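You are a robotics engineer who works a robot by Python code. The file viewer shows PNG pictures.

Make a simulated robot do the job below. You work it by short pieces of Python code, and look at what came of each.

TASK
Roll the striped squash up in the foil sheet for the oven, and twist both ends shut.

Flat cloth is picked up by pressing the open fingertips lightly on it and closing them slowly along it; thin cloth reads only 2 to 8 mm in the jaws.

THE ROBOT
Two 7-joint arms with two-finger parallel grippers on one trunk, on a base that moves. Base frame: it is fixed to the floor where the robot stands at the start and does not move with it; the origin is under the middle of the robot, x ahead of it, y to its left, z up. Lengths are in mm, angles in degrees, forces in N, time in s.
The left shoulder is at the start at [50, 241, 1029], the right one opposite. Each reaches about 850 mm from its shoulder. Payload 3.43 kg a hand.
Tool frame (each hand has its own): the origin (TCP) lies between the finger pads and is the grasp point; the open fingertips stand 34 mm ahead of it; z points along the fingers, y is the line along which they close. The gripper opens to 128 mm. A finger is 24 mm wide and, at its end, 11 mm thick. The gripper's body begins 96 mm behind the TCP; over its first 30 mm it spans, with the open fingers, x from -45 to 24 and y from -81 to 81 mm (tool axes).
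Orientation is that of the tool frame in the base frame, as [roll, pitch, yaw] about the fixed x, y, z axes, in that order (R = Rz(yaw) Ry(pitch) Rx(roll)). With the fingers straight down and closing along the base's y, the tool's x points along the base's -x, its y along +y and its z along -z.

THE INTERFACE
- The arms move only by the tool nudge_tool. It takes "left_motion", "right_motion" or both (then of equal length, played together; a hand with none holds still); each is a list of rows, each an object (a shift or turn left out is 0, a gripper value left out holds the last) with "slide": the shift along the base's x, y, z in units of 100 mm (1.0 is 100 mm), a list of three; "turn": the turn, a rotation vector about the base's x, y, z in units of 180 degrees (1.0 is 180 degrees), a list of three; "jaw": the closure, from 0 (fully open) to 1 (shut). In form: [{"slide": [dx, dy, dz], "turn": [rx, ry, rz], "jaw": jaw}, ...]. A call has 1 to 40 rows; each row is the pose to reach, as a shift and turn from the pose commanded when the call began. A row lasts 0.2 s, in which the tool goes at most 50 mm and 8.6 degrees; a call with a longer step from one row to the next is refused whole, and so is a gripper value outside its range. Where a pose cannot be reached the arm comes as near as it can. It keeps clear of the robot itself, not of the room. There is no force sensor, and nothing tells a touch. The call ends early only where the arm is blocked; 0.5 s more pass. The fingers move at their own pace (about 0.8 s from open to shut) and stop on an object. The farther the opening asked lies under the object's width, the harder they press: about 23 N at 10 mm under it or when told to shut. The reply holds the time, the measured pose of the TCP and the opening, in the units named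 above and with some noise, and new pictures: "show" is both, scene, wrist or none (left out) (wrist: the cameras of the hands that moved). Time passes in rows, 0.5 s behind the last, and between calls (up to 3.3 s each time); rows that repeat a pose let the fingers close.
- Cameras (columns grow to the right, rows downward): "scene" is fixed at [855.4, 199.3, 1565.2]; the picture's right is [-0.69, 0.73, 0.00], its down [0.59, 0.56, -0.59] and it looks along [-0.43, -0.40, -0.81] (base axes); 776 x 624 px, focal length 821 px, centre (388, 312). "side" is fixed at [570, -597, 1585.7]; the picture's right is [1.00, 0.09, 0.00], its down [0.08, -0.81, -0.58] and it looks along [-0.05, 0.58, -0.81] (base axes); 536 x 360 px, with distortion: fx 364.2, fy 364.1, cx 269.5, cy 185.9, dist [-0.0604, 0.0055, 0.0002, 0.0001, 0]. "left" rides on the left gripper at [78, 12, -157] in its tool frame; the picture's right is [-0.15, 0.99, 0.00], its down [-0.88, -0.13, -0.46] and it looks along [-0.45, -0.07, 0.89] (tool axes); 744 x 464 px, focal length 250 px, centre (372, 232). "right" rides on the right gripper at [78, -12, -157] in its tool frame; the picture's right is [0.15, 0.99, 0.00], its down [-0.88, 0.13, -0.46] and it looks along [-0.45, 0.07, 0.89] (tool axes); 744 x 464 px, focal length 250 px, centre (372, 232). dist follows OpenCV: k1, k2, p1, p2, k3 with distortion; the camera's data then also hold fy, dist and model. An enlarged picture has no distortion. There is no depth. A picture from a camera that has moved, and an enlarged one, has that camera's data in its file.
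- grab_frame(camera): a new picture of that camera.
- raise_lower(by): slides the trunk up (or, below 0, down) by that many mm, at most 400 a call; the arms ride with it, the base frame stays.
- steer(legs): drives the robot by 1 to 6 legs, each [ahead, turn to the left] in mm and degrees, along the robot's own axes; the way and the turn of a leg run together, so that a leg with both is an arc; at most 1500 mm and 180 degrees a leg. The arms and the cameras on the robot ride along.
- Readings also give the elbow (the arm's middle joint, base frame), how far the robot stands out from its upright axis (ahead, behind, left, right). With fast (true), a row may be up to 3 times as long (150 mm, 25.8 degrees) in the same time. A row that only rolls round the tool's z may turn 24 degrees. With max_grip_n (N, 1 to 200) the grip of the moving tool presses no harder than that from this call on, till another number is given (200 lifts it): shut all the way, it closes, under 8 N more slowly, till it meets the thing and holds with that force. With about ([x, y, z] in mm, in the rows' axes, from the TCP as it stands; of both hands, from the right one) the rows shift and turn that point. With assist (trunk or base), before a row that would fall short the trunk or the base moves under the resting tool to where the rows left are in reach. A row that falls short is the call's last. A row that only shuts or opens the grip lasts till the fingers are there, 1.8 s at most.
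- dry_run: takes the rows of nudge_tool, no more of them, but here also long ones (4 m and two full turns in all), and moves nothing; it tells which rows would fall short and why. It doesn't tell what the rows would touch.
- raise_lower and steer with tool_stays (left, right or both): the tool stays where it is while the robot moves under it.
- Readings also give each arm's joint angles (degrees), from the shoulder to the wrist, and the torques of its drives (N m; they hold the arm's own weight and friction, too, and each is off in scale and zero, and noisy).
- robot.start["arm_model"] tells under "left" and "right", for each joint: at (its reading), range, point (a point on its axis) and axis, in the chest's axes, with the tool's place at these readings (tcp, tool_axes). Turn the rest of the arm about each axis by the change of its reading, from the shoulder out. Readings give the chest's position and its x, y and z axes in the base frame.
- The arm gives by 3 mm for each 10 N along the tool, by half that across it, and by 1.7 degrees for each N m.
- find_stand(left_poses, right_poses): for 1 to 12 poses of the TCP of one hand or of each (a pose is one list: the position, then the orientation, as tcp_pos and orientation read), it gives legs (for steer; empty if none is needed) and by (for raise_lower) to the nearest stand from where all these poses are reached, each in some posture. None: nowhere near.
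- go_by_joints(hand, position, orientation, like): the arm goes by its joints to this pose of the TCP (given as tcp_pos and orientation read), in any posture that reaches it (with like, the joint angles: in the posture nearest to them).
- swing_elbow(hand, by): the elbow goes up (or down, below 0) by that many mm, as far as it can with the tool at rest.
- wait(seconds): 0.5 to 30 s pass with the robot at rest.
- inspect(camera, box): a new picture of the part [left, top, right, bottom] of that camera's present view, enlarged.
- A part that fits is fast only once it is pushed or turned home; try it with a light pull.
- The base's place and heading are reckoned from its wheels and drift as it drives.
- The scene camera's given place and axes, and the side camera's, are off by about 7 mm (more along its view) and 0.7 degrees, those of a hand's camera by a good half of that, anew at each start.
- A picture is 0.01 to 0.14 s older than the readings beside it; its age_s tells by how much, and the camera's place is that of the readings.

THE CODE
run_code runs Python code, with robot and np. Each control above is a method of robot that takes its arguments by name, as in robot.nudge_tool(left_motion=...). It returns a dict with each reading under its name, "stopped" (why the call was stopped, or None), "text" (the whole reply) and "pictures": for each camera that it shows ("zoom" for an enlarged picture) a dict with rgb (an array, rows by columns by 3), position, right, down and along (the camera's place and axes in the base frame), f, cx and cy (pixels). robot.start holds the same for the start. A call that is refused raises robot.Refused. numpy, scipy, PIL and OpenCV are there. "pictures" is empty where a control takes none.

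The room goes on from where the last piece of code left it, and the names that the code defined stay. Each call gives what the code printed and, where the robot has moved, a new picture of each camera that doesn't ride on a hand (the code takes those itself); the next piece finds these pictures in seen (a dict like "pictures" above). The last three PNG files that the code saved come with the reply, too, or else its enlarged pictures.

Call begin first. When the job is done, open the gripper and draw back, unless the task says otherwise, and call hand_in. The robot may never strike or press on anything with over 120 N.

Request:
begin()

```text
The code runs in /workdir/runs/start0.
t: 0.0
left_tcp_pos: [427.9, 101.8, 1115.1]
left_orientation: [180.0, -0.1, 179.9]
left_width: 127.9
left_joint angles: [128.3, 19.6, -86.4, 71.9, -58.3, 115.2, -119.2]
left_joint torques: [11.89, -0.12, 2.69, -3.58, -0.29, 0.21, 0.06]
left_elbow: [286.5, 324.5, 1214.6]
right_tcp_pos: [342.5, -147.9, 1033.4]
right_orientation: [180.0, 0.0, -180.0]
right_width: 127.9
right_joint angles: [111.8, 36.4, -68.3, 108.3, -59.8, 115.2, -97.8]
right_joint torques: [9.7, -0.79, 3.79, -2.83, 0.03, 0.24, -0.15]
right_elbow: [288.5, -409.9, 1132.2]
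trunk travel left (down, up): [-200.0, 201.0]
robot x, y, heading: [-1.4, -0.1, -0.2]
stands out: [475.0, 280.0, 391.0, 477.0]
chest position: [1.0, -0.2, 1029.2]
chest axes: [[1.0, 0.0, 0.0], [0.0, 1.0, 0.0], [0.0, 0.0, 1.0]]
at 0 s; pictures: scene, side
```

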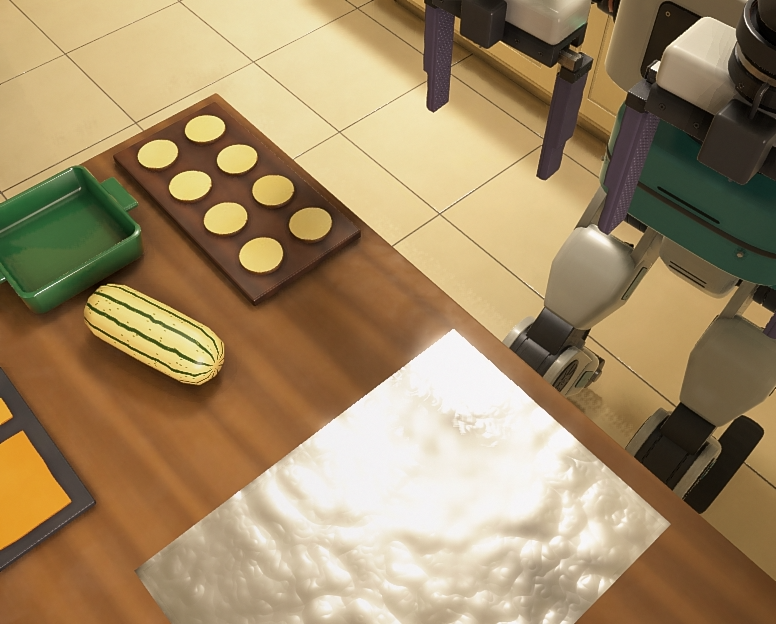

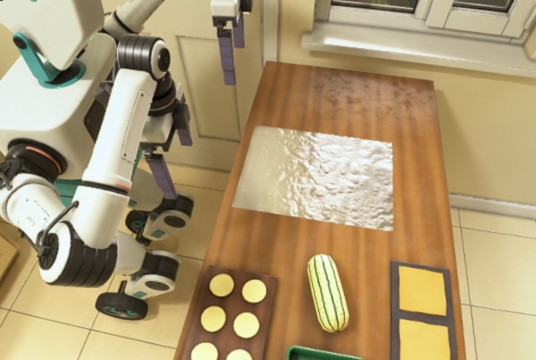

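```python
import json
print({k:(v if k not in('pictures','arm_model','text') else '..') for k,v in robot.start.items()})
print(robot.start['arm_model'])
for k,v in robot.start['pictures'].items():
    print(k,{a:b for a,b in v.items() if a!='rgb'})
from PIL import Image
for c in ['left','right']:
    r=robot.grab_frame(camera=c)
    p=r['pictures'][c]
    print({a:b for a,b in p.items() if a!='rgb'})
    Image.fromarray(p['rgb']).save(c+'.png')
```

```text
{'stopped': None, 'text': '..', 't': 0.0, 'left_tcp_pos': [427.9, 101.8, 1115.1], 'left_orientation': [180.0, -0.1, 179.9], 'left_width': 127.9, 'left_joint angles': [128.3, 19.6, -86.4, 71.9, -58.3, 115.2, -119.2], 'left_joint torques': [11.89, -0.12, 2.69, -3.58, -0.29, 0.21, 0.06], 'left_elbow': [286.5, 324.5, 1214.6], 'right_tcp_pos': [342.5, -147.9, 1033.4], 'right_orientation': [180.0, 0.0, -180.0], 'right_width': 127.9, 'right_joint angles': [111.8, 36.4, -68.3, 108.3, -59.8, 115.2, -97.8], 'right_joint torques': [9.7, -0.79, 3.79, -2.83, 0.03, 0.24, -0.15], 'right_elbow': [288.5, -409.9, 1132.2], 'trunk travel left (down, up)': [-200.0, 201.0], 'robot x, y, heading': [-1.4, -0.1, -0.2], 'stands out': [475.0, 280.0, 391.0, 477.0], 'chest position': [1.0, -0.2, 1029.2], 'chest axes': [[1.0, 0.0, 0.0], [0.0, 1.0, 0.0], [0.0, 0.0, 1.0]], 'pictures': '..', 'arm_model': '..'}
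{'left': {'at': [128.34, 19.58, -86.36, 71.92, -58.29, 115.16, -119.17], 'range': [[-66.0, 170.0], [-23.0, 147.0], [-147.0, 147.0], [2.0, 144.0], [-164.0, 164.0], [-115.0, 115.0], [-172.0, 172.0]], 'point': [[50.0, 176.8, 0.0], [50.0, 241.2, 0.0], [118.7, 272.3, 54.4], [283.5, 326.2, 186.3], [338.6, 262.6, 236.7], [428.6, 101.5, 323.7], [428.6, 101.5, 268.7]], 'axis': [[0.0, -1.0, 0.0], [-0.6204, 0.0, 0.7843], [-0.739, -0.3352, -0.5845], [0.6358, -0.0599, -0.7695], [-0.4412, 0.7898, -0.426], [0.873, 0.4878, 0.0003], [-0.0007, 0.0007, 1.0]], 'slides': [False, False, False, False, False, False, False], 'tcp': [428.7, 101.3, 87.7], 'tool_axes': [[-1.0, -0.0005, -0.0007], [-0.0005, 1.0, -0.0007], [0.0007, -0.0007, -1.0]]}, 'right': {'at': [111.76, 36.43, -68.28, 108.28, -59.79, 115.16, -97.77], 'range': [[-66.0, 170.0], [-23.0, 147.0], [-147.0, 147.0], [2.0, 144.0], [-164.0, 164.0], [-115.0, 115.0], [-172.0, 172.0]], 'point': [[50.0, -176.7, 0.0], [50.0, -241.1, 0.0], [119.5, -296.4, 27.7], [289.2, -410.3, 103.4], [317.4, -330.9, 153.5], [342.2, -148.1, 240.6], [342.3, -148.0, 185.6]], 'axis': [[0.0, -1.0, 0.0], [0.3707, 0.0, -0.9288], [0.7473, -0.5938, 0.2983], [-0.5485, -0.2977, 0.7814], [0.1218, 0.896, 0.4269], [-0.9909, 0.1348, -0.0002], [0.0004, 0.0019, -1.0]], 'slides': [False, False, False, False, False, False, False], 'tcp': [342.3, -147.6, 4.6], 'tool_axes': [[-1.0, -0.0004, -0.0004], [-0.0004, 1.0, 0.0019], [0.0004, 0.0019, -1.0]]}}
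scene {'position': array([ 855.4,  199.3, 1565.2]), 'right': array([-0.6856,  0.7279,  0.    ]), 'down': array([ 0.5899,  0.5556, -0.586 ]), 'along': array([-0.4265, -0.4018, -0.8103]), 'f': 820.6, 'cx': 388.0, 'cy': 312.0, 'age_s': 0.046}
right {'position': array([ 265.2, -159.7, 1190.3]), 'right': array([-1.472e-01,  9.891e-01,  3.000e-04]), 'down': array([0.8798, 0.1308, 0.457 ]), 'along': array([ 0.4519,  0.0676, -0.8895]), 'f': 249.5, 'cx': 372.0, 'cy': 232.0, 'age_s': 0.043}
left {'position': array([ 351.9,  113.4, 1275. ]), 'right': array([ 0.1447,  0.9895, -0.0014]), 'down': array([ 0.8809, -0.1283,  0.4555]), 'along': array([ 0.4506, -0.0671, -0.8902]), 'f': 249.5, 'cx': 372.0, 'cy': 232.0, 'age_s': 0.049}
side {'position': array([ 570. , -597. , 1585.7]), 'right': array([0.9956, 0.0941, 0.    ]), 'down': array([ 0.0765, -0.8092, -0.5825]), 'along': array([-0.0548,  0.5799, -0.8128]), 'f': 364.2, 'cx': 269.5, 'cy': 185.9, 'fy': 364.1, 'dist': array([-0.0604,  0.0055,  0.0002,  0.0001,  0.    ]), 'model': 'radial', 'age_s': 0.094}
{'position': array([ 351.9,  113.4, 1275. ]), 'right': array([ 0.1447,  0.9895, -0.0014]), 'down': array([ 0.8809, -0.1283,  0.4555]), 'along': array([ 0.4506, -0.0671, -0.8902]), 'f': 249.5, 'cx': 372.0, 'cy': 232.0, 'age_s': 0.049}
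{'position': array([ 265.2, -159.7, 1190.3]), 'right': array([-1.472e-01,  9.891e-01,  3.000e-04]), 'down': array([0.8798, 0.1308, 0.457 ]), 'along': array([ 0.4519,  0.0676, -0.8895]), 'f': 249.5, 'cx': 372.0, 'cy': 232.0, 'age_s': 0.043}
at 0 s; pictures: left.png, right.png
```

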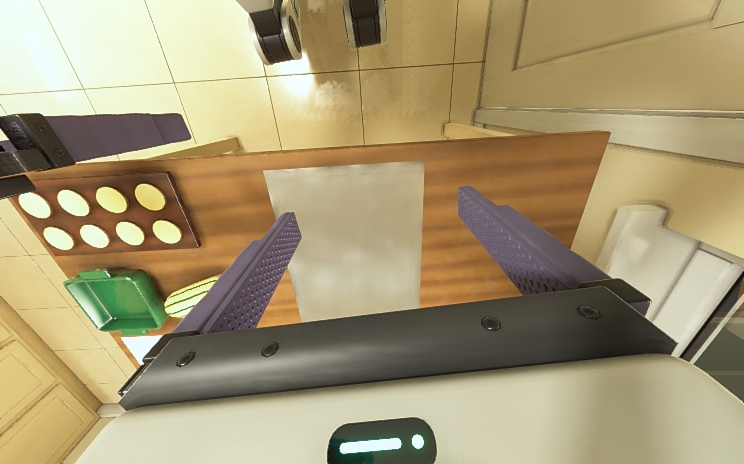

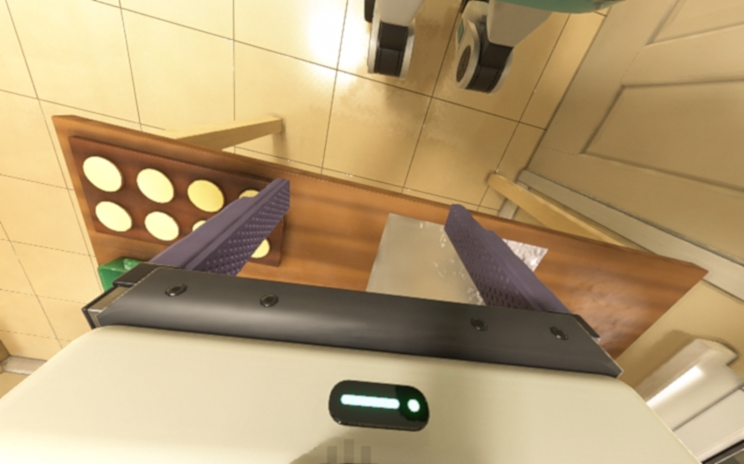

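```python
import cv2
from scipy.spatial.transform import Rotation as Rot
def ray(p,u,v):
    x=(u-p['cx'])/p['f']; y=(v-p['cy'])/p.get('fy',p['f'])
    if 'dist' in p:
        K=np.array([[p['f'],0,p['cx']],[0,p['fy'],p['cy']],[0,0,1.]])
        x,y=cv2.undistortPoints(np.array([[[u,v]]],float),K,np.array(p['dist'],float))[0,0]
    d=np.array(p['along'])+x*np.array(p['right'])+y*np.array(p['down'])
    return np.array(p['position'],float),d/np.linalg.norm(d)
def onz(p,u,v,z):
    o,d=ray(p,u,v); return o+d*(z-o[2])/d[2]
def tri(*obs):
    A=np.zeros((3,3));b=np.zeros(3);rs=[]
    for p,u,v in obs:
        o,d=ray(p,u,v);M=np.eye(3)-np.outer(d,d);A+=M;b+=M@o;rs.append((o,M))
    X=np.linalg.solve(A,b)
    return X.round(1),[round(float(np.linalg.norm(M@(X-o))),1) for o,M in rs]
def proj(p,X):
    d=np.array(X,float)-p['position']
    x=d@p['right']/(d@p['along']); y=d@p['down']/(d@p['along'])
    if 'dist' in p:
        r2=x*x+y*y;k=1+p['dist'][0]*r2+p['dist'][1]*r2*r2;x*=k;y*=k
    return np.array([p['cx']+p['f']*x,p['cy']+p.get('fy',p['f'])*y])
def grab(c): return robot.grab_frame(camera=c)['pictures'][c]
def zoom(c,box,name=None):
    p=robot.inspect(camera=c,box=box)['pictures']['zoom']
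    if name: Image.fromarray(p['rgb']).save(name+'.png')
    return p
S=robot.start['pictures'];sc=S['scene'];sd=S['side'];L0=S['left'];R0=S['right']
print('near right',tri((sc,454,329),(sd,233,206),(L0,263,170),(R0,389,213)))
print('near left',tri((sc,670,523),(sd,256,126),(L0,424,162),(R0,548,249)))
print('far right',tri((sc,135,571),(sd,394,231)))
print('table corner',tri((sd,267,61),(L0,611,131),(R0,708,270)))
z1=zoom('side',[200,90,420,250],'a')
z2=zoom('scene',[50,250,270,420],'b')
z3=zoom('side',[270,230,390,350],'c')
for z in (z1,z2,z3): print({a:b for a,b in z.items() if a!='rgb'},z['rgb'].shape)
```

```text
near right (array([ 426.6, -107.4,  802.8]), [5.5, 4.4, 4.7, 3.9])
near left (array([454.1, 192.1, 798.3]), [5.3, 6.7, 7.6, 3.1])
far right (array([ 833.1, -145.6,  803.8]), [0.2, 0.2])
table corner (array([455.5, 533.8, 786.7]), [5.1, 2.8, 2.8])
{'position': array([ 570. , -597. , 1585.7]), 'right': array([0.9956, 0.0941, 0.    ]), 'down': array([ 0.0765, -0.8092, -0.5825]), 'along': array([-0.0548,  0.5799, -0.8128]), 'f': 801.8, 'cx': 176.8, 'cy': 214.3, 'age_s': 0.094} (357, 536, 3)
{'position': array([ 855.4,  199.3, 1565.2]), 'right': array([-0.6856,  0.7279,  0.    ]), 'down': array([ 0.5899,  0.5556, -0.586 ]), 'along': array([-0.4265, -0.4018, -0.8103]), 'f': 2894.6, 'cx': 1192.2, 'cy': 230.9, 'age_s': 0.046} (624, 776, 3)
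{'position': array([ 570. , -597. , 1585.7]), 'right': array([0.9956, 0.0941, 0.    ]), 'down': array([ 0.0765, -0.8092, -0.5825]), 'along': array([-0.0548,  0.5799, -0.8128]), 'f': 1056.6, 'cx': 89.0, 'cy': -128.1, 'age_s': 0.094} (357, 536, 3)
at 0 s; pictures: a.png, b.png, c.png
```

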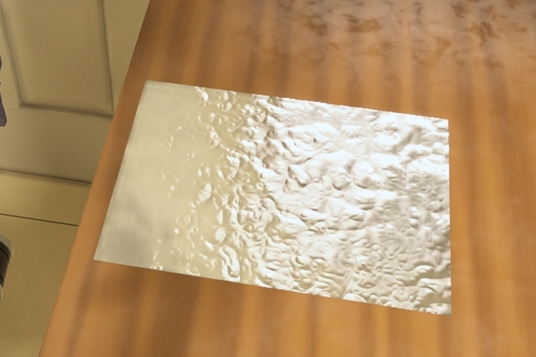

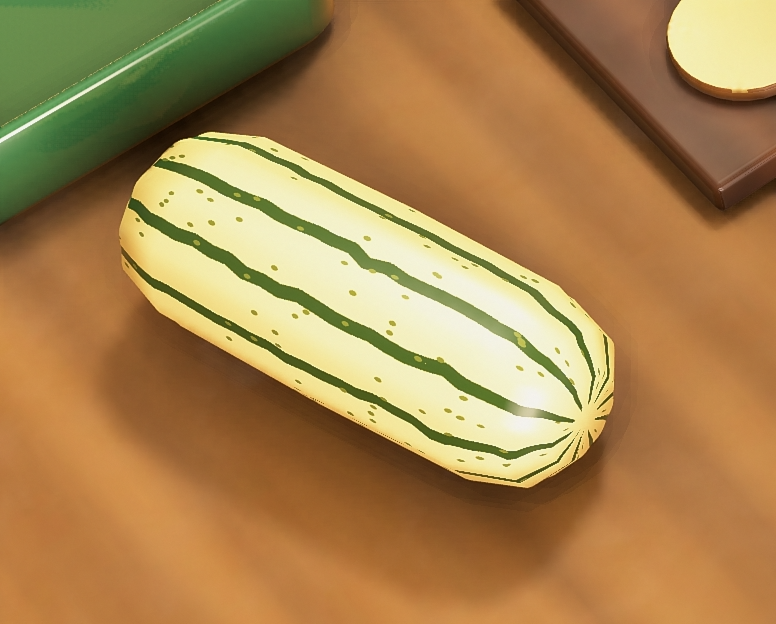

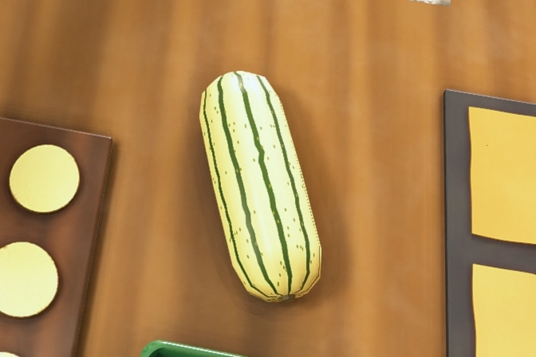

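```python
for z in (800,):
    print('foil side',[onz(z1,u,v,z).round() for u,v in [(94,260),(147,81),(449,118),(451,314)]])
    print('foil scene',[onz(sc,u,v,z).round() for u,v in [(454,329),(670,523),(135,571)]])
    print('foil left',[onz(L0,u,v,z).round() for u,v in [(263,170),(424,162)]])
    print('foil right',[onz(R0,u,v,z).round() for u,v in [(389,213),(548,249)]])
    print('edge',[onz(sc,u,v,z).round() for u,v in [(217,94),(775,572)]],[onz(sd,u,v,z).round() for u,v in [(267,61),(434,81),(174,359),(466,359)]])
print('sq scene',[onz(z2,u,v,831).round() for u,v in [(590,418),(135,185),(413,208),(330,402)]])
print('sq side',[onz(z3,u,v,831).round() for u,v in [(235,71),(289,300),(217,200),(301,175)]])
print('dish',[onz(sc,u,v,845).round() for u,v in [(141,228),(30,300),(80,168)]])
print('tray',[onz(sc,u,v,810).round() for u,v in [(360,233),(253,302),(94,502)]])
```

```text
foil side [array([ 428., -110.,  800.]), array([455., 183., 800.]), array([860., 153., 800.]), array([ 832., -143.,  800.])]
foil scene [array([ 419., -109.,  800.]), array([449., 192., 800.]), array([ 833., -147.,  800.])]
foil left [array([ 432., -108.,  800.]), array([461., 195., 800.])]
foil right [array([ 423., -107.,  800.]), array([451., 192., 800.])]
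edge [array([ 341., -620.,  800.]), array([423., 290., 800.])] [array([457., 507., 800.]), array([1036.,  456.,  800.]), array([ 366., -480.,  800.]), array([ 954., -429.,  800.])]
sq scene [array([ 643., -249.,  831.]), array([ 685., -421.,  831.]), array([ 631., -349.,  831.]), array([ 693., -310.,  831.])]
sq side [array([ 650., -237.,  831.]), array([ 688., -403.,  831.]), array([ 638., -339.,  831.]), array([ 699., -315.,  831.])]
dish [array([ 586., -451.,  845.]), array([ 733., -454.,  845.]), array([ 578., -587.,  845.])]
tray [array([ 395., -282.,  810.]), array([ 554., -297.,  810.]), array([ 820., -227.,  810.])]
at 0 s; pictures: none, as the robot has not moved
```

```python
import time
def Rm(rpy): return Rot.from_euler('xyz',rpy,degrees=True)
def Rax(ax,deg):
    ax=np.array(ax,float); return Rot.from_rotvec(ax/np.linalg.norm(ax)*np.radians(deg))
DOWN=Rm([180,0,180])
last=robot.wait(seconds=0.5)
cmd={}
def meas(h,r=None):
    r=r or last
    return np.array(r[h+'_tcp_pos']),Rm(r[h+'_orientation'])
def sync(h): cmd[h]=list(meas(h))
sync('left');sync('right')
def show(r=None):
    r=r or last
    for h in('left','right'):
        print(h,r[h+'_tcp_pos'],r[h+'_orientation'],'w',r[h+'_width'],'cmd',cmd[h][0].round(1),'q',np.round(r[h+'_joint angles']).astype(int).tolist())
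    print('t',r['t'],'stopped',r['stopped'],'chest',r['chest position'])
def rows_of(h,poses):
    p0,R0_=cmd[h];rows=[];prev=np.zeros(3)
    for q in poses:
        rv=(q[1]*R0_.inv()).as_rotvec();n=np.linalg.norm(rv)
        if n>1e-6:
            alt=rv*(1-2*np.pi/n)
            if np.linalg.norm(alt-prev)<np.linalg.norm(rv-prev): rv=alt
        prev=rv
        row={'slide':((np.array(q[0])-p0)/100).tolist(),'turn':(rv/np.pi).tolist()}
        if len(q)>2 and q[2] is not None: row['jaw']=float(np.clip(q[2],0,1))
        rows.append(row)
    return rows
def play(left=None,right=None,**kw):
    global last
    P={h:v for h,v in(('left',left),('right',right)) if v}
    n=max(len(v) for v in P.values())
    for h in P: P[h]=list(P[h])+[P[h][-1]]*(n-len(P[h]))
    for i in range(0,n,40):
        a={h+'_motion':rows_of(h,P[h][i:i+40]) for h in P}
        last=robot.nudge_tool(**a,**kw)
        for h in P:
            q=P[h][i:i+40][-1];cmd[h]=[np.array(q[0],float),q[1]]
        if last['stopped']:
            print('STOPPED',last['stopped']);print(last['text'][:600])
            for h in P: sync(h)
            return False
    return True
def seg(a,b,step=30,ang=7,n=None,jaw=None):
    p0,R0_=a[0],a[1];p1=np.array(b[0],float);R1=b[1]
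    rv=(R1*R0_.inv()).as_rotvec()
    n=n or max(1,int(np.ceil(max(np.linalg.norm(p1-p0)/step,np.degrees(np.linalg.norm(rv))/ang))))
    return [(p0+(p1-p0)*k/n,Rot.from_rotvec(rv*k/n)*R0_,jaw) for k in range(1,n+1)]
def go(h,p=None,R=None,jaw=None,step=30,ang=7,**kw):
    p=cmd[h][0] if p is None else p; R=cmd[h][1] if R is None else R
    return play(**{h:seg(cmd[h],(p,R),step,ang,jaw=jaw)},**kw)
def go2(l,r,jaw=None,step=30,ang=7,**kw):
    n=max(len(seg(cmd['left'],l,step,ang)),len(seg(cmd['right'],r,step,ang)))
    return play(left=seg(cmd['left'],l,n=n,jaw=jaw),right=seg(cmd['right'],r,n=n,jaw=jaw),**kw)
def dry(left=None,right=None):
    a={h+'_motion':rows_of(h,v) for h,v in(('left',left),('right',right)) if v}
    return robot.dry_run(**a)['text']
def J(w): return 1-w/128.
def save(p,name): Image.fromarray(p['rgb']).save(name+'.png')
for i in range(3):
    last=robot.wait(seconds=0.5);print(last['left_tcp_pos'],last['left_orientation'],last['left_joint torques'])
go('left',[600,60,980],DOWN)
show()
L1=grab('left');save(L1,'left')
```

```text
[427.9, 101.8, 1115.1] [180.0, -0.1, 179.9] [11.79, -0.1, 2.75, -3.59, -0.3, 0.22, 0.05]
[427.9, 101.8, 1115.1] [180.0, -0.1, 179.9] [11.97, -0.13, 2.73, -3.54, -0.29, 0.18, 0.04]
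[427.9, 101.8, 1115.1] [180.0, -0.1, 179.9] [11.96, -0.04, 2.71, -3.64, -0.25, 0.22, 0.05]
left [600.2, 60.8, 980.4] [180.0, -0.1, 179.9] w 127.9 cmd [600.  60. 980.] q [111, -9, -105, 17, -66, 105, -154]
right [342.5, -147.8, 1033.4] [180.0, 0.0, -180.0] w 127.9 cmd [ 342.6 -147.9 1033.4] q [112, 36, -68, 108, -60, 115, -98]
t 4.2 stopped None chest [1.0, -0.2, 1029.1]
at 4 s; pictures: scene, side, left.png
```

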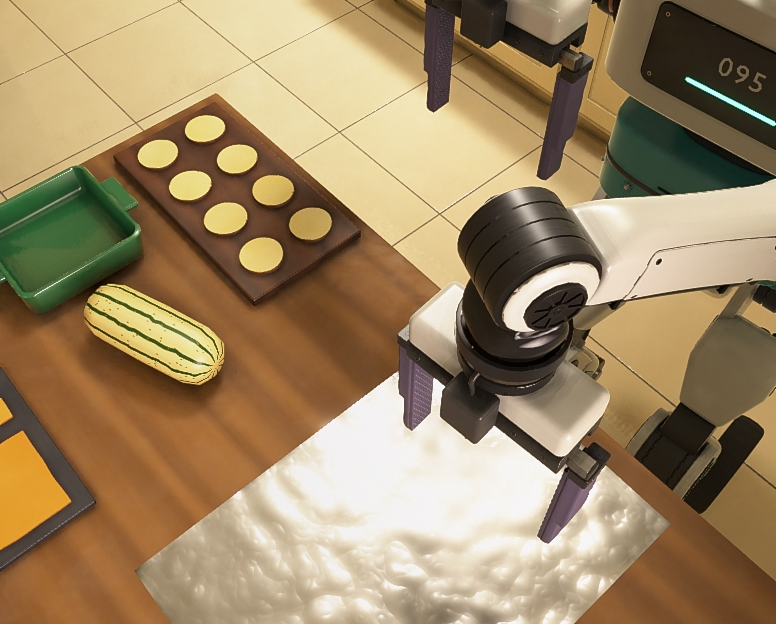

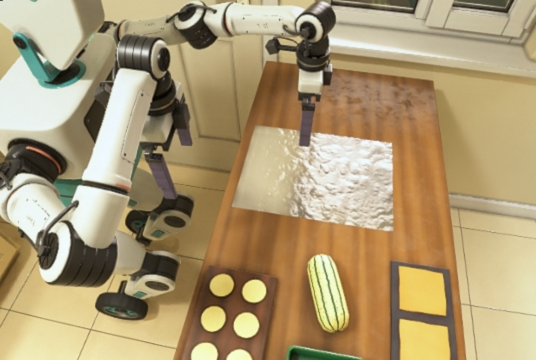

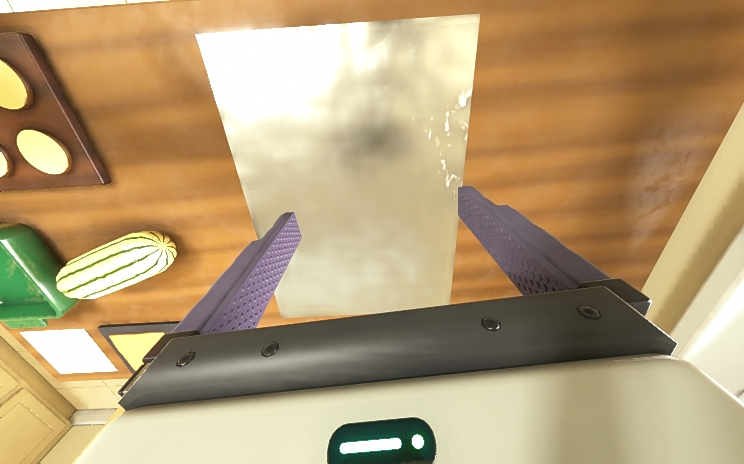

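```python
print(tri((L1,195,34),(L0,263,170),(R0,389,213)),tri((L1,480,14),(L0,424,162),(R0,548,249)))
print([onz(L1,u,v,800).round() for u,v in[(195,34),(480,14),(282,318)]])
go('left',[540,300,900],DOWN);go('left',[540,300,850],step=15)
for z in np.arange(846,825,-1.5):
    go('left',[540,300,z])
    print(z,last['left_tcp_pos'],last['left_joint torques'])
    if z==846: off=last['left_tcp_pos'][2]-z; t0=np.array(last['left_joint torques'])
    if last['left_tcp_pos'][2]-z-off>1.3 or abs(last['left_joint torques'][0]-t0[0])>5: break
```

```text
(array([ 427.6, -107.5,  799.6]), [0.9, 4.1, 3.8]) (array([456.5, 197.1, 797. ]), [2.6, 5.2, 3.9])
[array([ 427., -108.,  800.]), array([455., 198., 800.]), array([ 848., -145.,  800.])]
846.0 [540.0, 298.6, 847.4] [13.57, -2.68, 3.64, -2.31, -0.33, 0.15, 0.05]
844.5 [539.8, 299.4, 845.0] [13.57, -2.95, 3.72, -2.15, -0.36, 0.12, 0.06]
843.0 [540.2, 299.4, 844.3] [13.74, -2.43, 3.72, -2.15, -0.35, 0.11, 0.08]
841.5 [541.3, 299.6, 842.5] [13.61, -3.86, 3.74, -2.68, -0.3, 0.15, 0.03]
840.0 [540.8, 299.7, 840.6] [13.62, -2.54, 3.69, -2.16, -0.31, 0.14, 0.07]
838.5 [540.2, 300.4, 840.2] [13.65, -3.6, 3.83, -2.18, -0.35, 0.13, 0.07]
837.0 [541.3, 301.3, 837.5] [13.65, -2.38, 3.65, -2.12, -0.33, 0.12, 0.06]
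835.5 [540.6, 300.9, 836.9] [13.59, -2.39, 3.65, -2.22, -0.33, 0.13, 0.08]
834.0 [541.9, 300.4, 834.4] [13.71, -2.54, 3.67, -2.31, -0.34, 0.12, 0.05]
832.5 [540.3, 299.0, 833.1] [12.69, -3.75, 3.54, -2.9, -0.42, 0.06, 0.02]
831.0 [540.4, 299.0, 833.1] [11.32, -2.89, 3.18, -2.02, -0.32, -0.24, 0.05]
829.5 [540.4, 299.0, 833.1] [9.75, -4.87, 2.72, -1.99, -0.21, -0.94, 0.03]
at 13 s; pictures: scene, side
```

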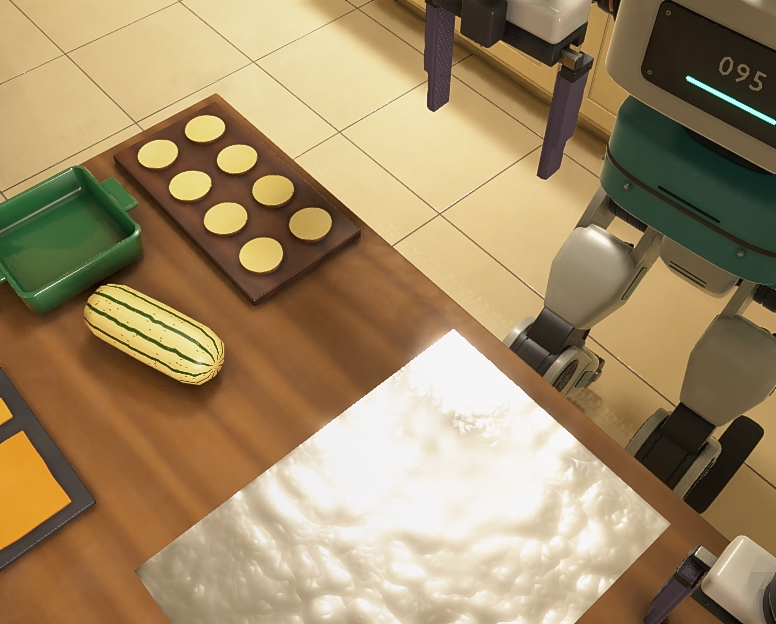

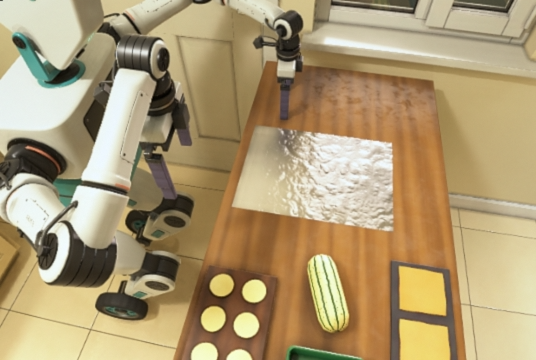

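```python
ZT=799.1
A0=-5.3
U=np.array([np.cos(np.radians(A0)),np.sin(np.radians(A0)),0]);V=np.array([-U[1],U[0],0]);Z=np.array([0,0,1.])
def T(u,v,h): return u*U+v*V+(ZT+h)*Z
def Ti(p): p=np.array(p);return np.array([p@U,p@V,p[2]-ZT]).round(1)
go('left',[540,300,880],step=15)
Rl=Rax(Z,10)*DOWN
go('left',[590,28,880],Rl);go('left',[590,28,842],step=12)
for z in np.arange(840,828,-1.):
    go('left',[590,28,z])
    print(z,last['left_tcp_pos'],last['left_orientation'],last['left_joint torques'])
    if last['left_tcp_pos'][2]-z>1.9: break
show()
```

```text
840.0 [590.5, 27.0, 839.8] [-179.9, 0.3, -170.0] [16.52, 1.24, 2.15, -2.95, -0.32, 0.13, 0.07]
839.0 [590.5, 27.1, 841.1] [-179.9, 0.3, -170.0] [16.39, 1.1, 2.21, -2.85, -0.31, 0.12, 0.07]
left [590.5, 27.1, 841.1] [-179.9, 0.3, -170.0] w 127.9 cmd [590.  28. 839.] q [102, -1, -109, 43, -68, 86, -128]
right [342.2, -148.1, 1034.2] [180.0, 0.0, -180.0] w 127.9 cmd [ 342.6 -147.9 1033.4] q [112, 36, -68, 108, -60, 115, -98]
t 18.8 stopped None chest [0.4, -1.0, 1029.4]
at 19 s; pictures: scene, side
```

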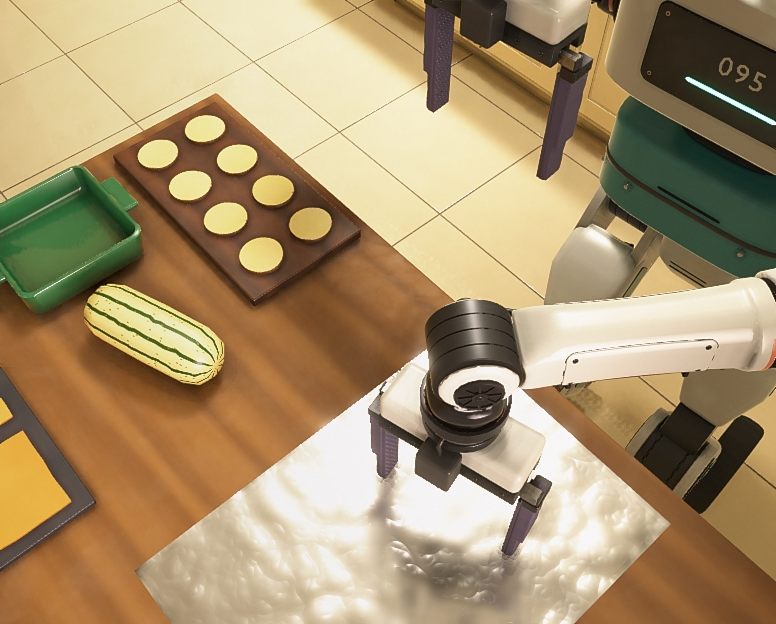

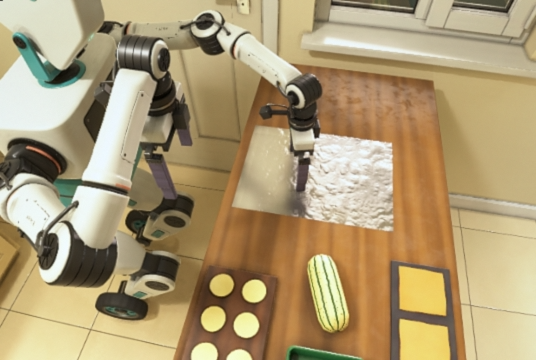

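```python
t0=np.array(last['left_joint torques'])
for z in np.arange(838,828,-1.):
    go('left',[590,28,z])
    print(z,last['left_tcp_pos'],last['left_orientation'],last['left_joint torques'])
    if t0[0]-last['left_joint torques'][0]>1.8: break
go('left',None,Rax(Z,15)*cmd['left'][1],ang=2.5)
show();print(last['left_joint torques'])
save(grab('left'),'left')
```

```text
838.0 [590.5, 27.1, 841.1] [-179.9, 0.3, -170.0] [16.85, 1.09, 2.15, -3.21, -0.29, 0.2, 0.04]
837.0 [589.7, 27.1, 839.1] [-179.8, 0.3, -170.0] [16.28, 1.25, 2.15, -2.83, -0.32, 0.11, 0.07]
836.0 [591.1, 27.6, 836.7] [-179.9, 0.3, -170.0] [16.39, 0.03, 2.13, -3.29, -0.34, 0.09, 0.07]
835.0 [590.4, 28.2, 836.7] [-179.9, 0.3, -170.0] [16.35, 1.24, 2.13, -2.83, -0.32, 0.11, 0.08]
834.0 [591.4, 27.4, 835.1] [-179.9, 0.3, -170.0] [15.78, 1.02, 2.21, -3.07, -0.35, 0.06, 0.05]
833.0 [591.0, 28.7, 834.8] [180.0, 0.3, -170.0] [15.34, -0.17, 1.95, -3.27, -0.34, 0.22, 0.08]
832.0 [590.9, 28.5, 834.8] [-179.9, 0.4, -170.0] [15.2, -0.29, 2.06, -3.08, -0.18, 0.17, 0.05]
831.0 [590.9, 28.5, 834.7] [-179.9, 0.4, -170.0] [12.89, -0.21, 1.56, -2.78, -0.3, 0.09, 0.07]
left [591.4, 26.6, 834.2] [-179.9, 0.3, -155.1] w 127.8 cmd [590.  28. 831.] q [102, -2, -110, 43, -67, 85, -113]
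right [341.7, -148.2, 1034.3] [180.0, 0.1, -180.0] w 127.9 cmd [ 342.6 -147.9 1033.4] q [112, 36, -68, 108, -60, 115, -98]
t 23.8 stopped None chest [0.0, -1.0, 1029.4]
[13.75, -0.13, 1.39, -2.38, -0.15, -0.05, 0.13]
at 24 s; pictures: scene, side, left.png
```

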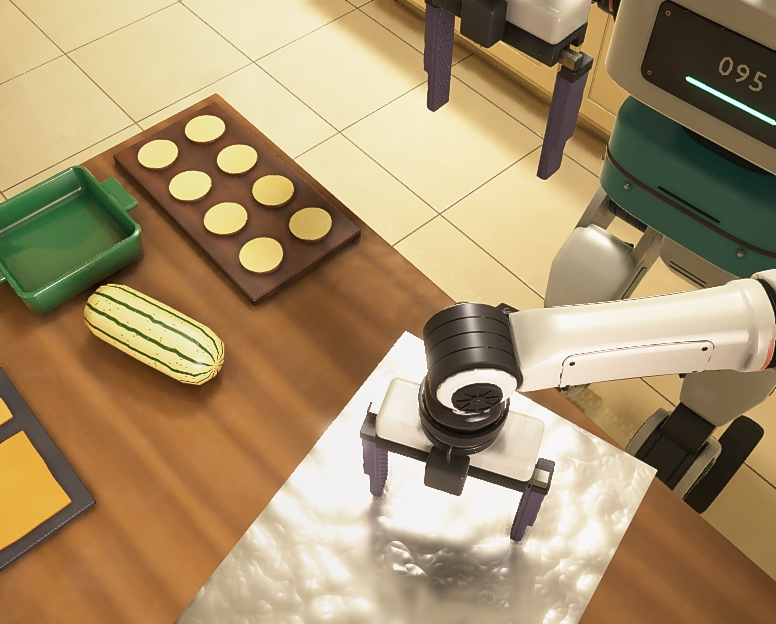

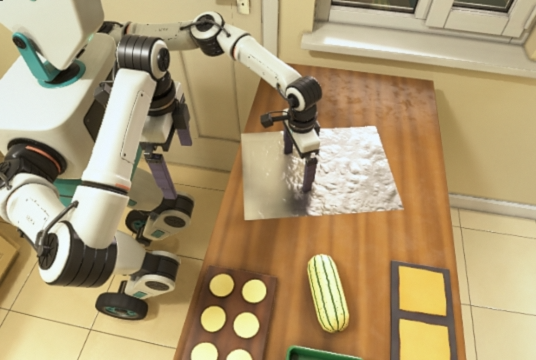

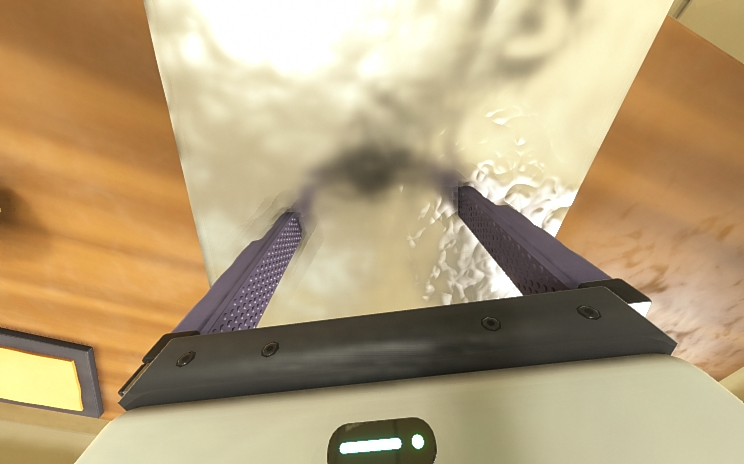

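```python
go('left',[580,10,831.5],Rax(Z,75)*cmd['left'][1],ang=2.5)
show();print(last['left_joint torques'])
save(grab('left'),'left')
```

```text
left [580.4, 9.8, 834.9] [180.0, -0.1, -80.3] w 127.9 cmd [580.   10.  831.5] q [104, -4, -116, 44, -61, 83, -37]
right [341.9, -148.1, 1034.3] [180.0, 0.0, -180.0] w 127.9 cmd [ 342.6 -147.9 1033.4] q [112, 36, -68, 108, -60, 115, -98]
t 30.2 stopped None chest [0.1, -1.0, 1029.9]
[14.64, 1.15, 1.49, -2.89, -0.1, 0.01, 0.12]
at 30 s; pictures: scene, side, left.png
```

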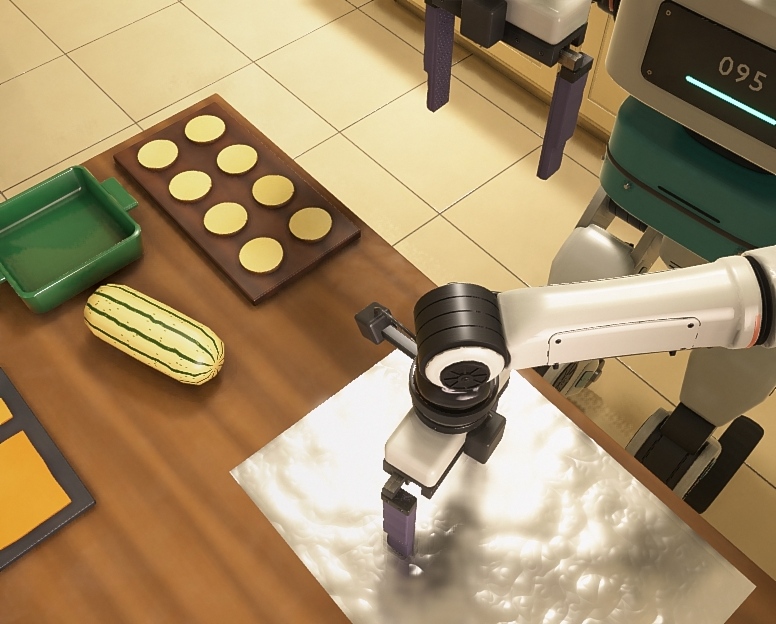

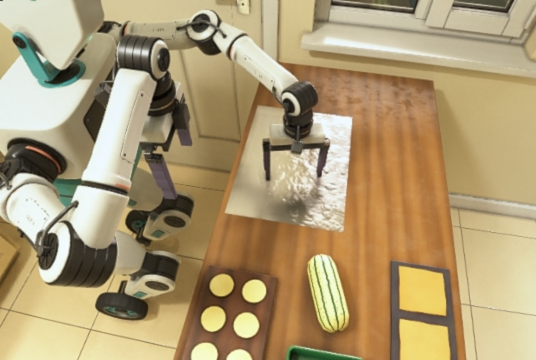

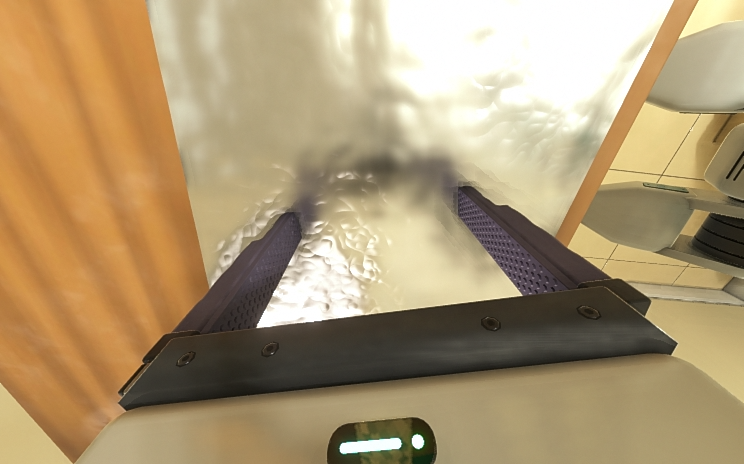

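```python
sc=seen['scene'];sd=seen['side']
print([Ti(onz(sc,u,v,ZT)) for u,v in[(230,472),(756,587)]],[Ti(onz(sd,u,v,ZT)) for u,v in[(225,213),(343,231),(352,117),(257,105)]])
print('edge',[Ti(onz(sc,u,v,ZT)) for u,v in [(217,94),(775,572)]],[Ti(onz(sd,u,v,ZT)) for u,v in [(267,61),(174,359)]])
Lp=grab('left')
print('wrist foil edge',[Ti(onz(Lp,u,v,ZT)) for u,v in[(674,0),(556,243),(149,0),(209,280)]],'table edge',[Ti(onz(Lp,u,v,ZT)) for u,v in[(697,0),(567,247)]])
AM=robot.start['arm_model']
def fk(h,q,chest):
    m=AM[h];R=np.eye(3);t=np.zeros(3);pts=[]
    for i in range(7):
        Ri=Rax(m['axis'][i],q[i]-m['at'][i]).as_matrix();p=np.array(m['point'][i])
        pts.append(R@p+t+chest)
        t=R@(p-Ri@p)+t;R=R@Ri
    return R@np.array(m['tcp'])+t+chest,R@np.array(m['tool_axes']).T,pts
print(fk('left',last['left_joint angles'],np.array(last['chest position']))[:2])
from scipy.optimize import least_squares
def ik(h,p,R,q0,chest=None):
    chest=np.array(last['chest position']) if chest is None else np.array(chest)
    rg=np.array(AM[h]['range']);q0=np.clip(q0,rg[:,0]+1,rg[:,1]-1)
    def f(q):
        P,Rq,_=fk(h,q,chest)
        return np.r_[P-p,Rot.from_matrix(Rq@R.as_matrix().T).as_rotvec()*300,(q-q0)*0.01]
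    s=least_squares(f,q0,bounds=(rg[:,0],rg[:,1]))
    return s.x.round(),round(float(np.linalg.norm(s.fun[:6])),1),fk(h,s.x,chest)[2][3].round()
def H(phi,s):
    z=-Z*np.cos(np.radians(phi))+U*np.sin(np.radians(phi));x=s*V
    return Rot.from_matrix(np.array([x,np.cross(z,x),z]).T)
for h,s,v,q in[('left',1,100,[104,-4,-116,44,-61,83,140]),('left',-1,150,[104,-4,-116,44,-61,83,-37]),('right',-1,-10,[112,36,-68,108,-60,115,140]),('right',1,-60,[112,36,-68,108,-60,115,-10])]:
    q=np.array(q,float);print(h,s)
    for u,hh,phi in[(520,150,0),(440,110,20),(375,10,45),(440,110,20),(560,140,-25),(620,40,-30),(680,40,0)]:
        q,e,el=ik(h,T(u,v,hh),H(phi,s),q);print('  ',u,hh,phi,q,e,el)
```

```text
[array([718.4, -94. ,   0. ]), array([419.2, 323.7,   0. ])] [array([423.3, -91.5,   0. ]), array([720.1, -88. ,   0. ]), array([720.1, 317.2,  -0. ]), array([420.4, 315.1,   0. ])]
edge [array([ 396. , -587.1,    0. ]), array([393.8, 327.5,   0. ])] [array([407.8, 547.8,   0. ]), array([ 409. , -443.9,    0. ])]
wrist foil edge [array([415.4, -89.8,   0. ]), array([411.2,  75.2,   0. ]), array([723.2, -54.3,   0. ]), array([724.7, 152.7,   0. ])] table edge [array([402. , -91.4,   0. ]), array([399.6,  78. ,   0. ])]
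(array([581.63899672,   8.57997987, 835.26002236]), array([[ 1.68885320e-01, -9.85635446e-01,  1.04614221e-03],
       [-9.85635073e-01, -1.68887054e-01, -1.25283844e-03],
       [ 1.41117076e-03, -8.19177338e-04, -9.99999158e-01]]))
left 1
   520 150 0 [ 119.    9. -110.   65.  -58.   90.  135.] 0.0 [ 323.  272. 1174.]
   440 110 20 [ 126.   24. -110.  112.  -80.   70.  169.] 0.0 [ 289.  349. 1196.]
   375 10 45 [  55.   25.  -76.  142. -162.  115.  172.] 1.3 [289. 352. 866.]
   440 110 20 [  80.   20.  -59.  112. -111.  115.  164.] 0.0 [345. 329. 986.]
   560 140 -25 [ 108.  -14. -147.   13.  -20.  115.  108.] 41.2 [ 339.  153. 1104.]
   620 40 -30 [  96.  -15. -146.    8.  -25.  108.  105.] 92.9 [ 347.  152. 1044.]
   680 40 0 [  97.  -16. -147.    8.  -31.   85.  104.] 45.9 [ 345.  146. 1051.]
left -1
   520 150 0 [ 120.   17. -111.   69.  -60.   90.  -48.] 0.0 [ 316.  311. 1174.]
   440 110 20 [ 126.   33. -111.  116.  -82.   72.  -16.] 0.0 [ 272.  395. 1182.]
   375 10 45 [ 119.   22. -130.  144. -138.   76.   39.] 14.7 [ 313.  343. 1160.]
   440 110 20 [ 120.   35. -104.  116.  -86.   77.  -16.] 0.0 [ 282.  402. 1159.]
   560 140 -25 [ 108.   -9. -147.   15.  -23.  115.  -76.] 34.4 [ 344.  179. 1110.]
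   620 40 -30 [  96.  -11. -147.    8.  -27.  109.  -79.] 86.2 [ 353.  172. 1044.]
   680 40 0 [  97.  -11. -147.    8.  -32.   86.  -80.] 38.7 [ 351.  168. 1051.]
right -1
   520 150 0 [105.  13. -84.  69. -79. 103. 153.] 0.0 [ 345. -294. 1112.]
   440 110 20 [ 148.    7. -132.  111.  -58.   51.  172.] 0.0 [ 226. -266. 1285.]
   375 10 45 [ 170.  -23. -147.  129.  -40.    9.  172.] 98.2 [ 115. -111. 1304.]
   440 110 20 [ 159.   -6. -145.  111.  -33.   38.  154.] 0.0 [ 174. -199. 1312.]
   560 140 -25 [ 108.  -12. -147.   14.  -17.  115.  118.] 26.1 [ 342. -168. 1106.]
   620 40 -30 [  96.  -11. -146.    8.  -21.  109.  113.] 75.1 [ 352. -171. 1043.]
   680 40 0 [  97.  -13. -146.    8.  -32.   87.  112.] 30.6 [ 349. -161. 1052.]
right 1
   520 150 0 [104.  22. -82.  76. -80. 105. -28.] 0.0 [ 337. -338. 1102.]
   440 110 20 [102.  32. -83. 117. -95.  98.  -0.] 0.0 [ 318. -389. 1087.]
   375 10 45 [  89.   22. -104.  144. -138.  110.   34.] 0.0 [ 345. -340. 1020.]
   440 110 20 [ 95.  31. -75. 117. -99. 104.  -1.] 0.0 [ 325. -384. 1059.]
   560 140 -25 [ 109.   -6. -147.   18.  -19.  115.  -66.] 14.3 [ 345. -197. 1116.]
   620 40 -30 [  95.   -7. -147.    8.  -23.  111.  -71.] 63.4 [ 356. -192. 1042.]
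   680 40 0 [  97.   -9. -146.    8.  -33.   89.  -72.] 18.1 [ 354. -184. 1052.]
at 30 s; pictures: none, as the robot has not moved
```

```python
go('left',cmd['left'][0]-60*U-66*V,step=6)
go('left',cmd['left'][0]+15*Z,step=5)
go('left',T(520,120,170),H(0,-1))
show()
Lp=grab('left');save(Lp,'left')
zoom('side',[180,90,400,250],'a')
```

```text
left [526.9, 71.2, 970.8] [-179.9, -0.1, -95.2] w 128.1 cmd [528.9  71.5 969.1] q [121, 12, -110, 65, -57, 92, -47]
right [342.2, -148.3, 1034.1] [180.0, 0.0, -180.0] w 127.9 cmd [ 342.6 -147.9 1033.4] q [112, 36, -68, 108, -60, 115, -98]
t 36.0 stopped None chest [1.1, -1.3, 1028.4]
at 36 s; pictures: scene, side, left.png, a.png
```

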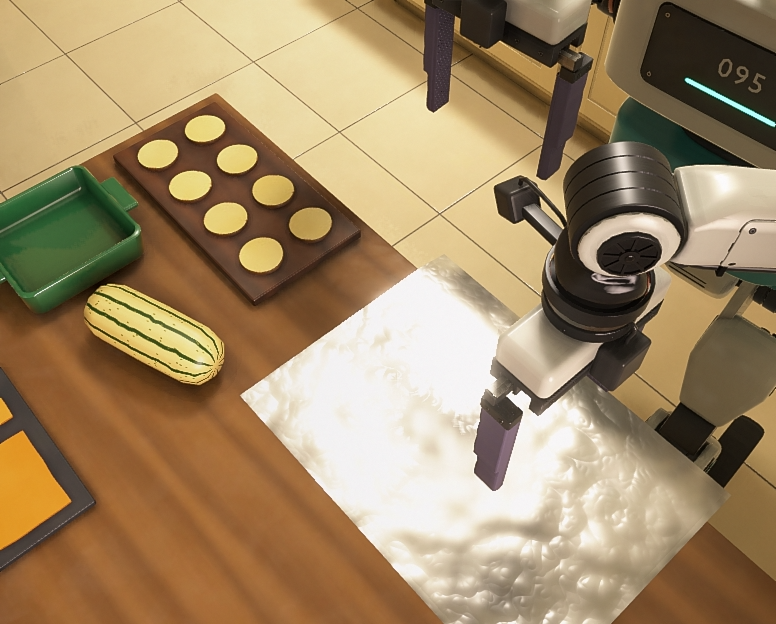

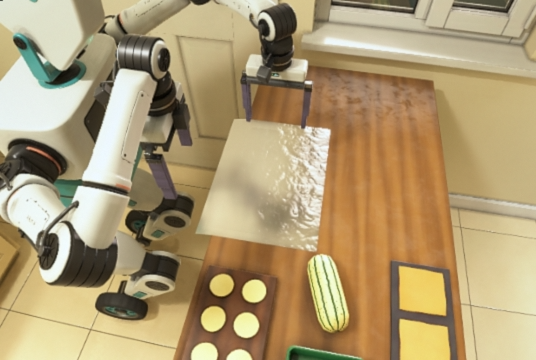

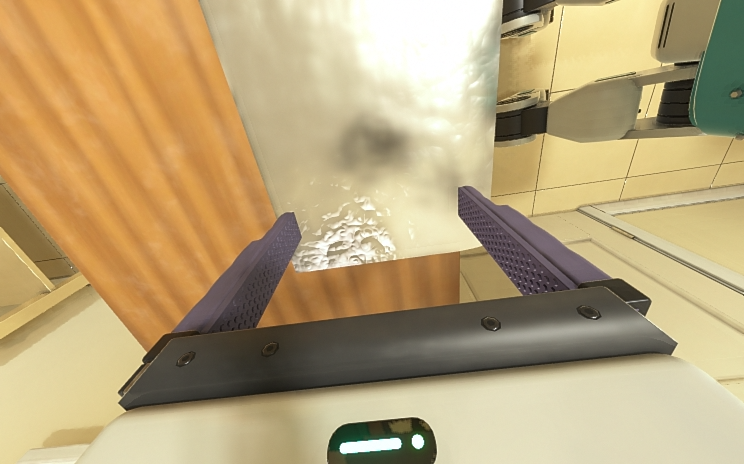

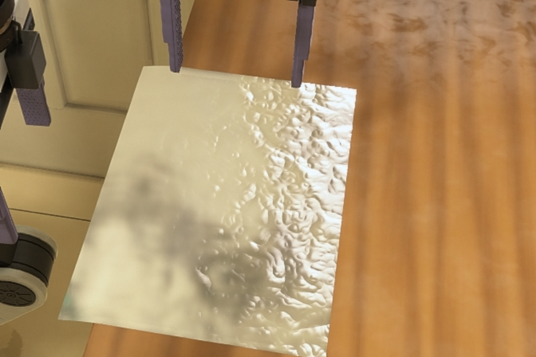

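```python
go('left',T(470,260,220),H(0,-1))
ang_sq=np.degrees(np.arctan2(40,169))
Rg=Rax(Z,ang_sq-A0)*H(15,1)
print(Rg.as_euler('xyz',degrees=True))
C=np.array([666,-327,ZT+32])
pre=C-Rg.apply([0,0,150])
path=seg(cmd['right'],(pre,Rg))
print(dry(right=path))
play(right=path);show()
Rp=grab('right');save(Rp,'right')
```

```text
[165.           0.         103.31608305]
every row is in reach
left [492.2, 212.9, 1019.1] [-179.8, 0.0, -95.1] w 128.1 cmd [ 492.   215.5 1019.1] q [131, 33, -112, 78, -58, 99, -54]
right [625.7, -334.0, 978.1] [165.0, -0.2, 103.4] w 127.9 cmd [ 628.2 -335.9  976. ] q [112, 38, -96, 56, -81, 91, -86]
t 40.5 stopped None chest [0.1, -0.1, 1029.0]
at 40 s; pictures: scene, side, right.png
```

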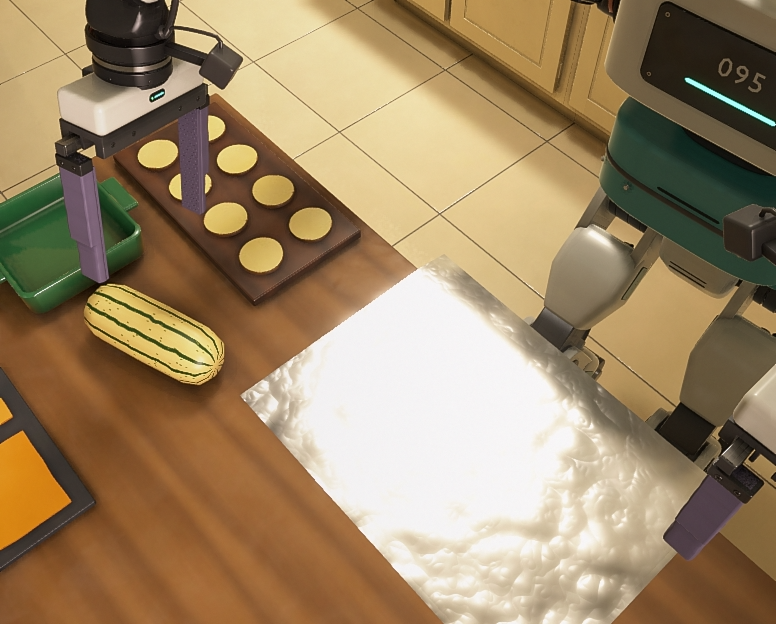

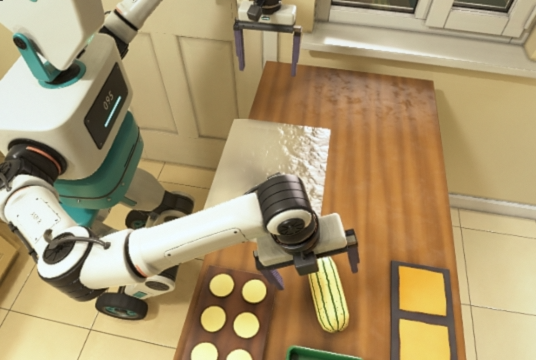

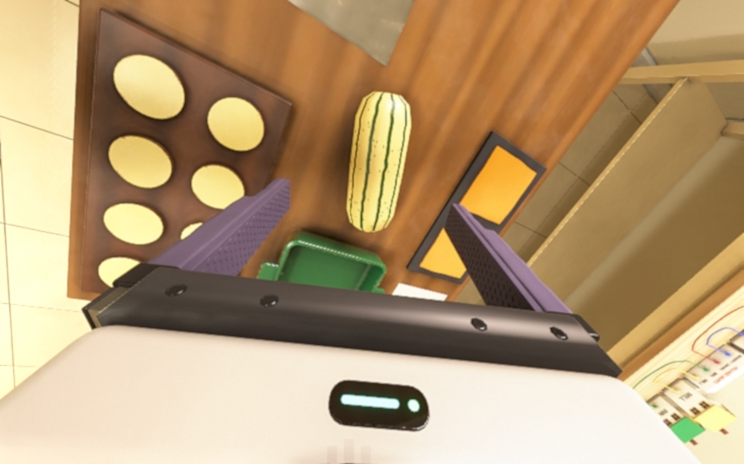

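```python
e=[onz(Rp,u,v,ZT+32) for u,v in[(387,91),(369,231),(351,160),(406,166)]]
print(np.round(e),np.linalg.norm(e[0]-e[1]),np.linalg.norm(e[2]-e[3]),(e[0]+e[1])/2)
print('foil corner',Ti(onz(Rp,387,66,ZT)),Ti(onz(seen['scene'],241,396,ZT)),Ti(onz(seen['side'],317,251,ZT)))
C=np.array([666,-326,ZT+32])
go('right',C-Rg.apply([0,0,70]),Rg,jaw=J(110),step=20)
go('right',C-Rg.apply([0,0,19]),Rg,step=10)
show()
save(grab('right'),'right')
```

```text
[[ 648. -234.  831.]
 [ 692. -400.  831.]
 [ 635. -316.  831.]
 [ 705. -300.  831.]] 171.2317354761596 71.2047313046661 [ 669.89122539 -316.78997033  831.1       ]
foil corner [ 663.7 -146.4    0. ] [ 658.7 -159.     0. ] [ 663.4 -152.9    0. ]
left [492.1, 212.9, 1019.2] [-179.8, 0.0, -95.1] w 128.1 cmd [ 492.   215.5 1019.1] q [130, 33, -112, 79, -58, 99, -54]
right [660.8, -326.3, 850.3] [165.2, -0.1, 103.4] w 110.1 cmd [ 661.2 -327.1  849.5] q [99, 36, -99, 53, -83, 77, -87]
t 43.4 stopped None chest [-0.6, 0.0, 1030.0]
at 43 s; pictures: scene, side, right.png
```

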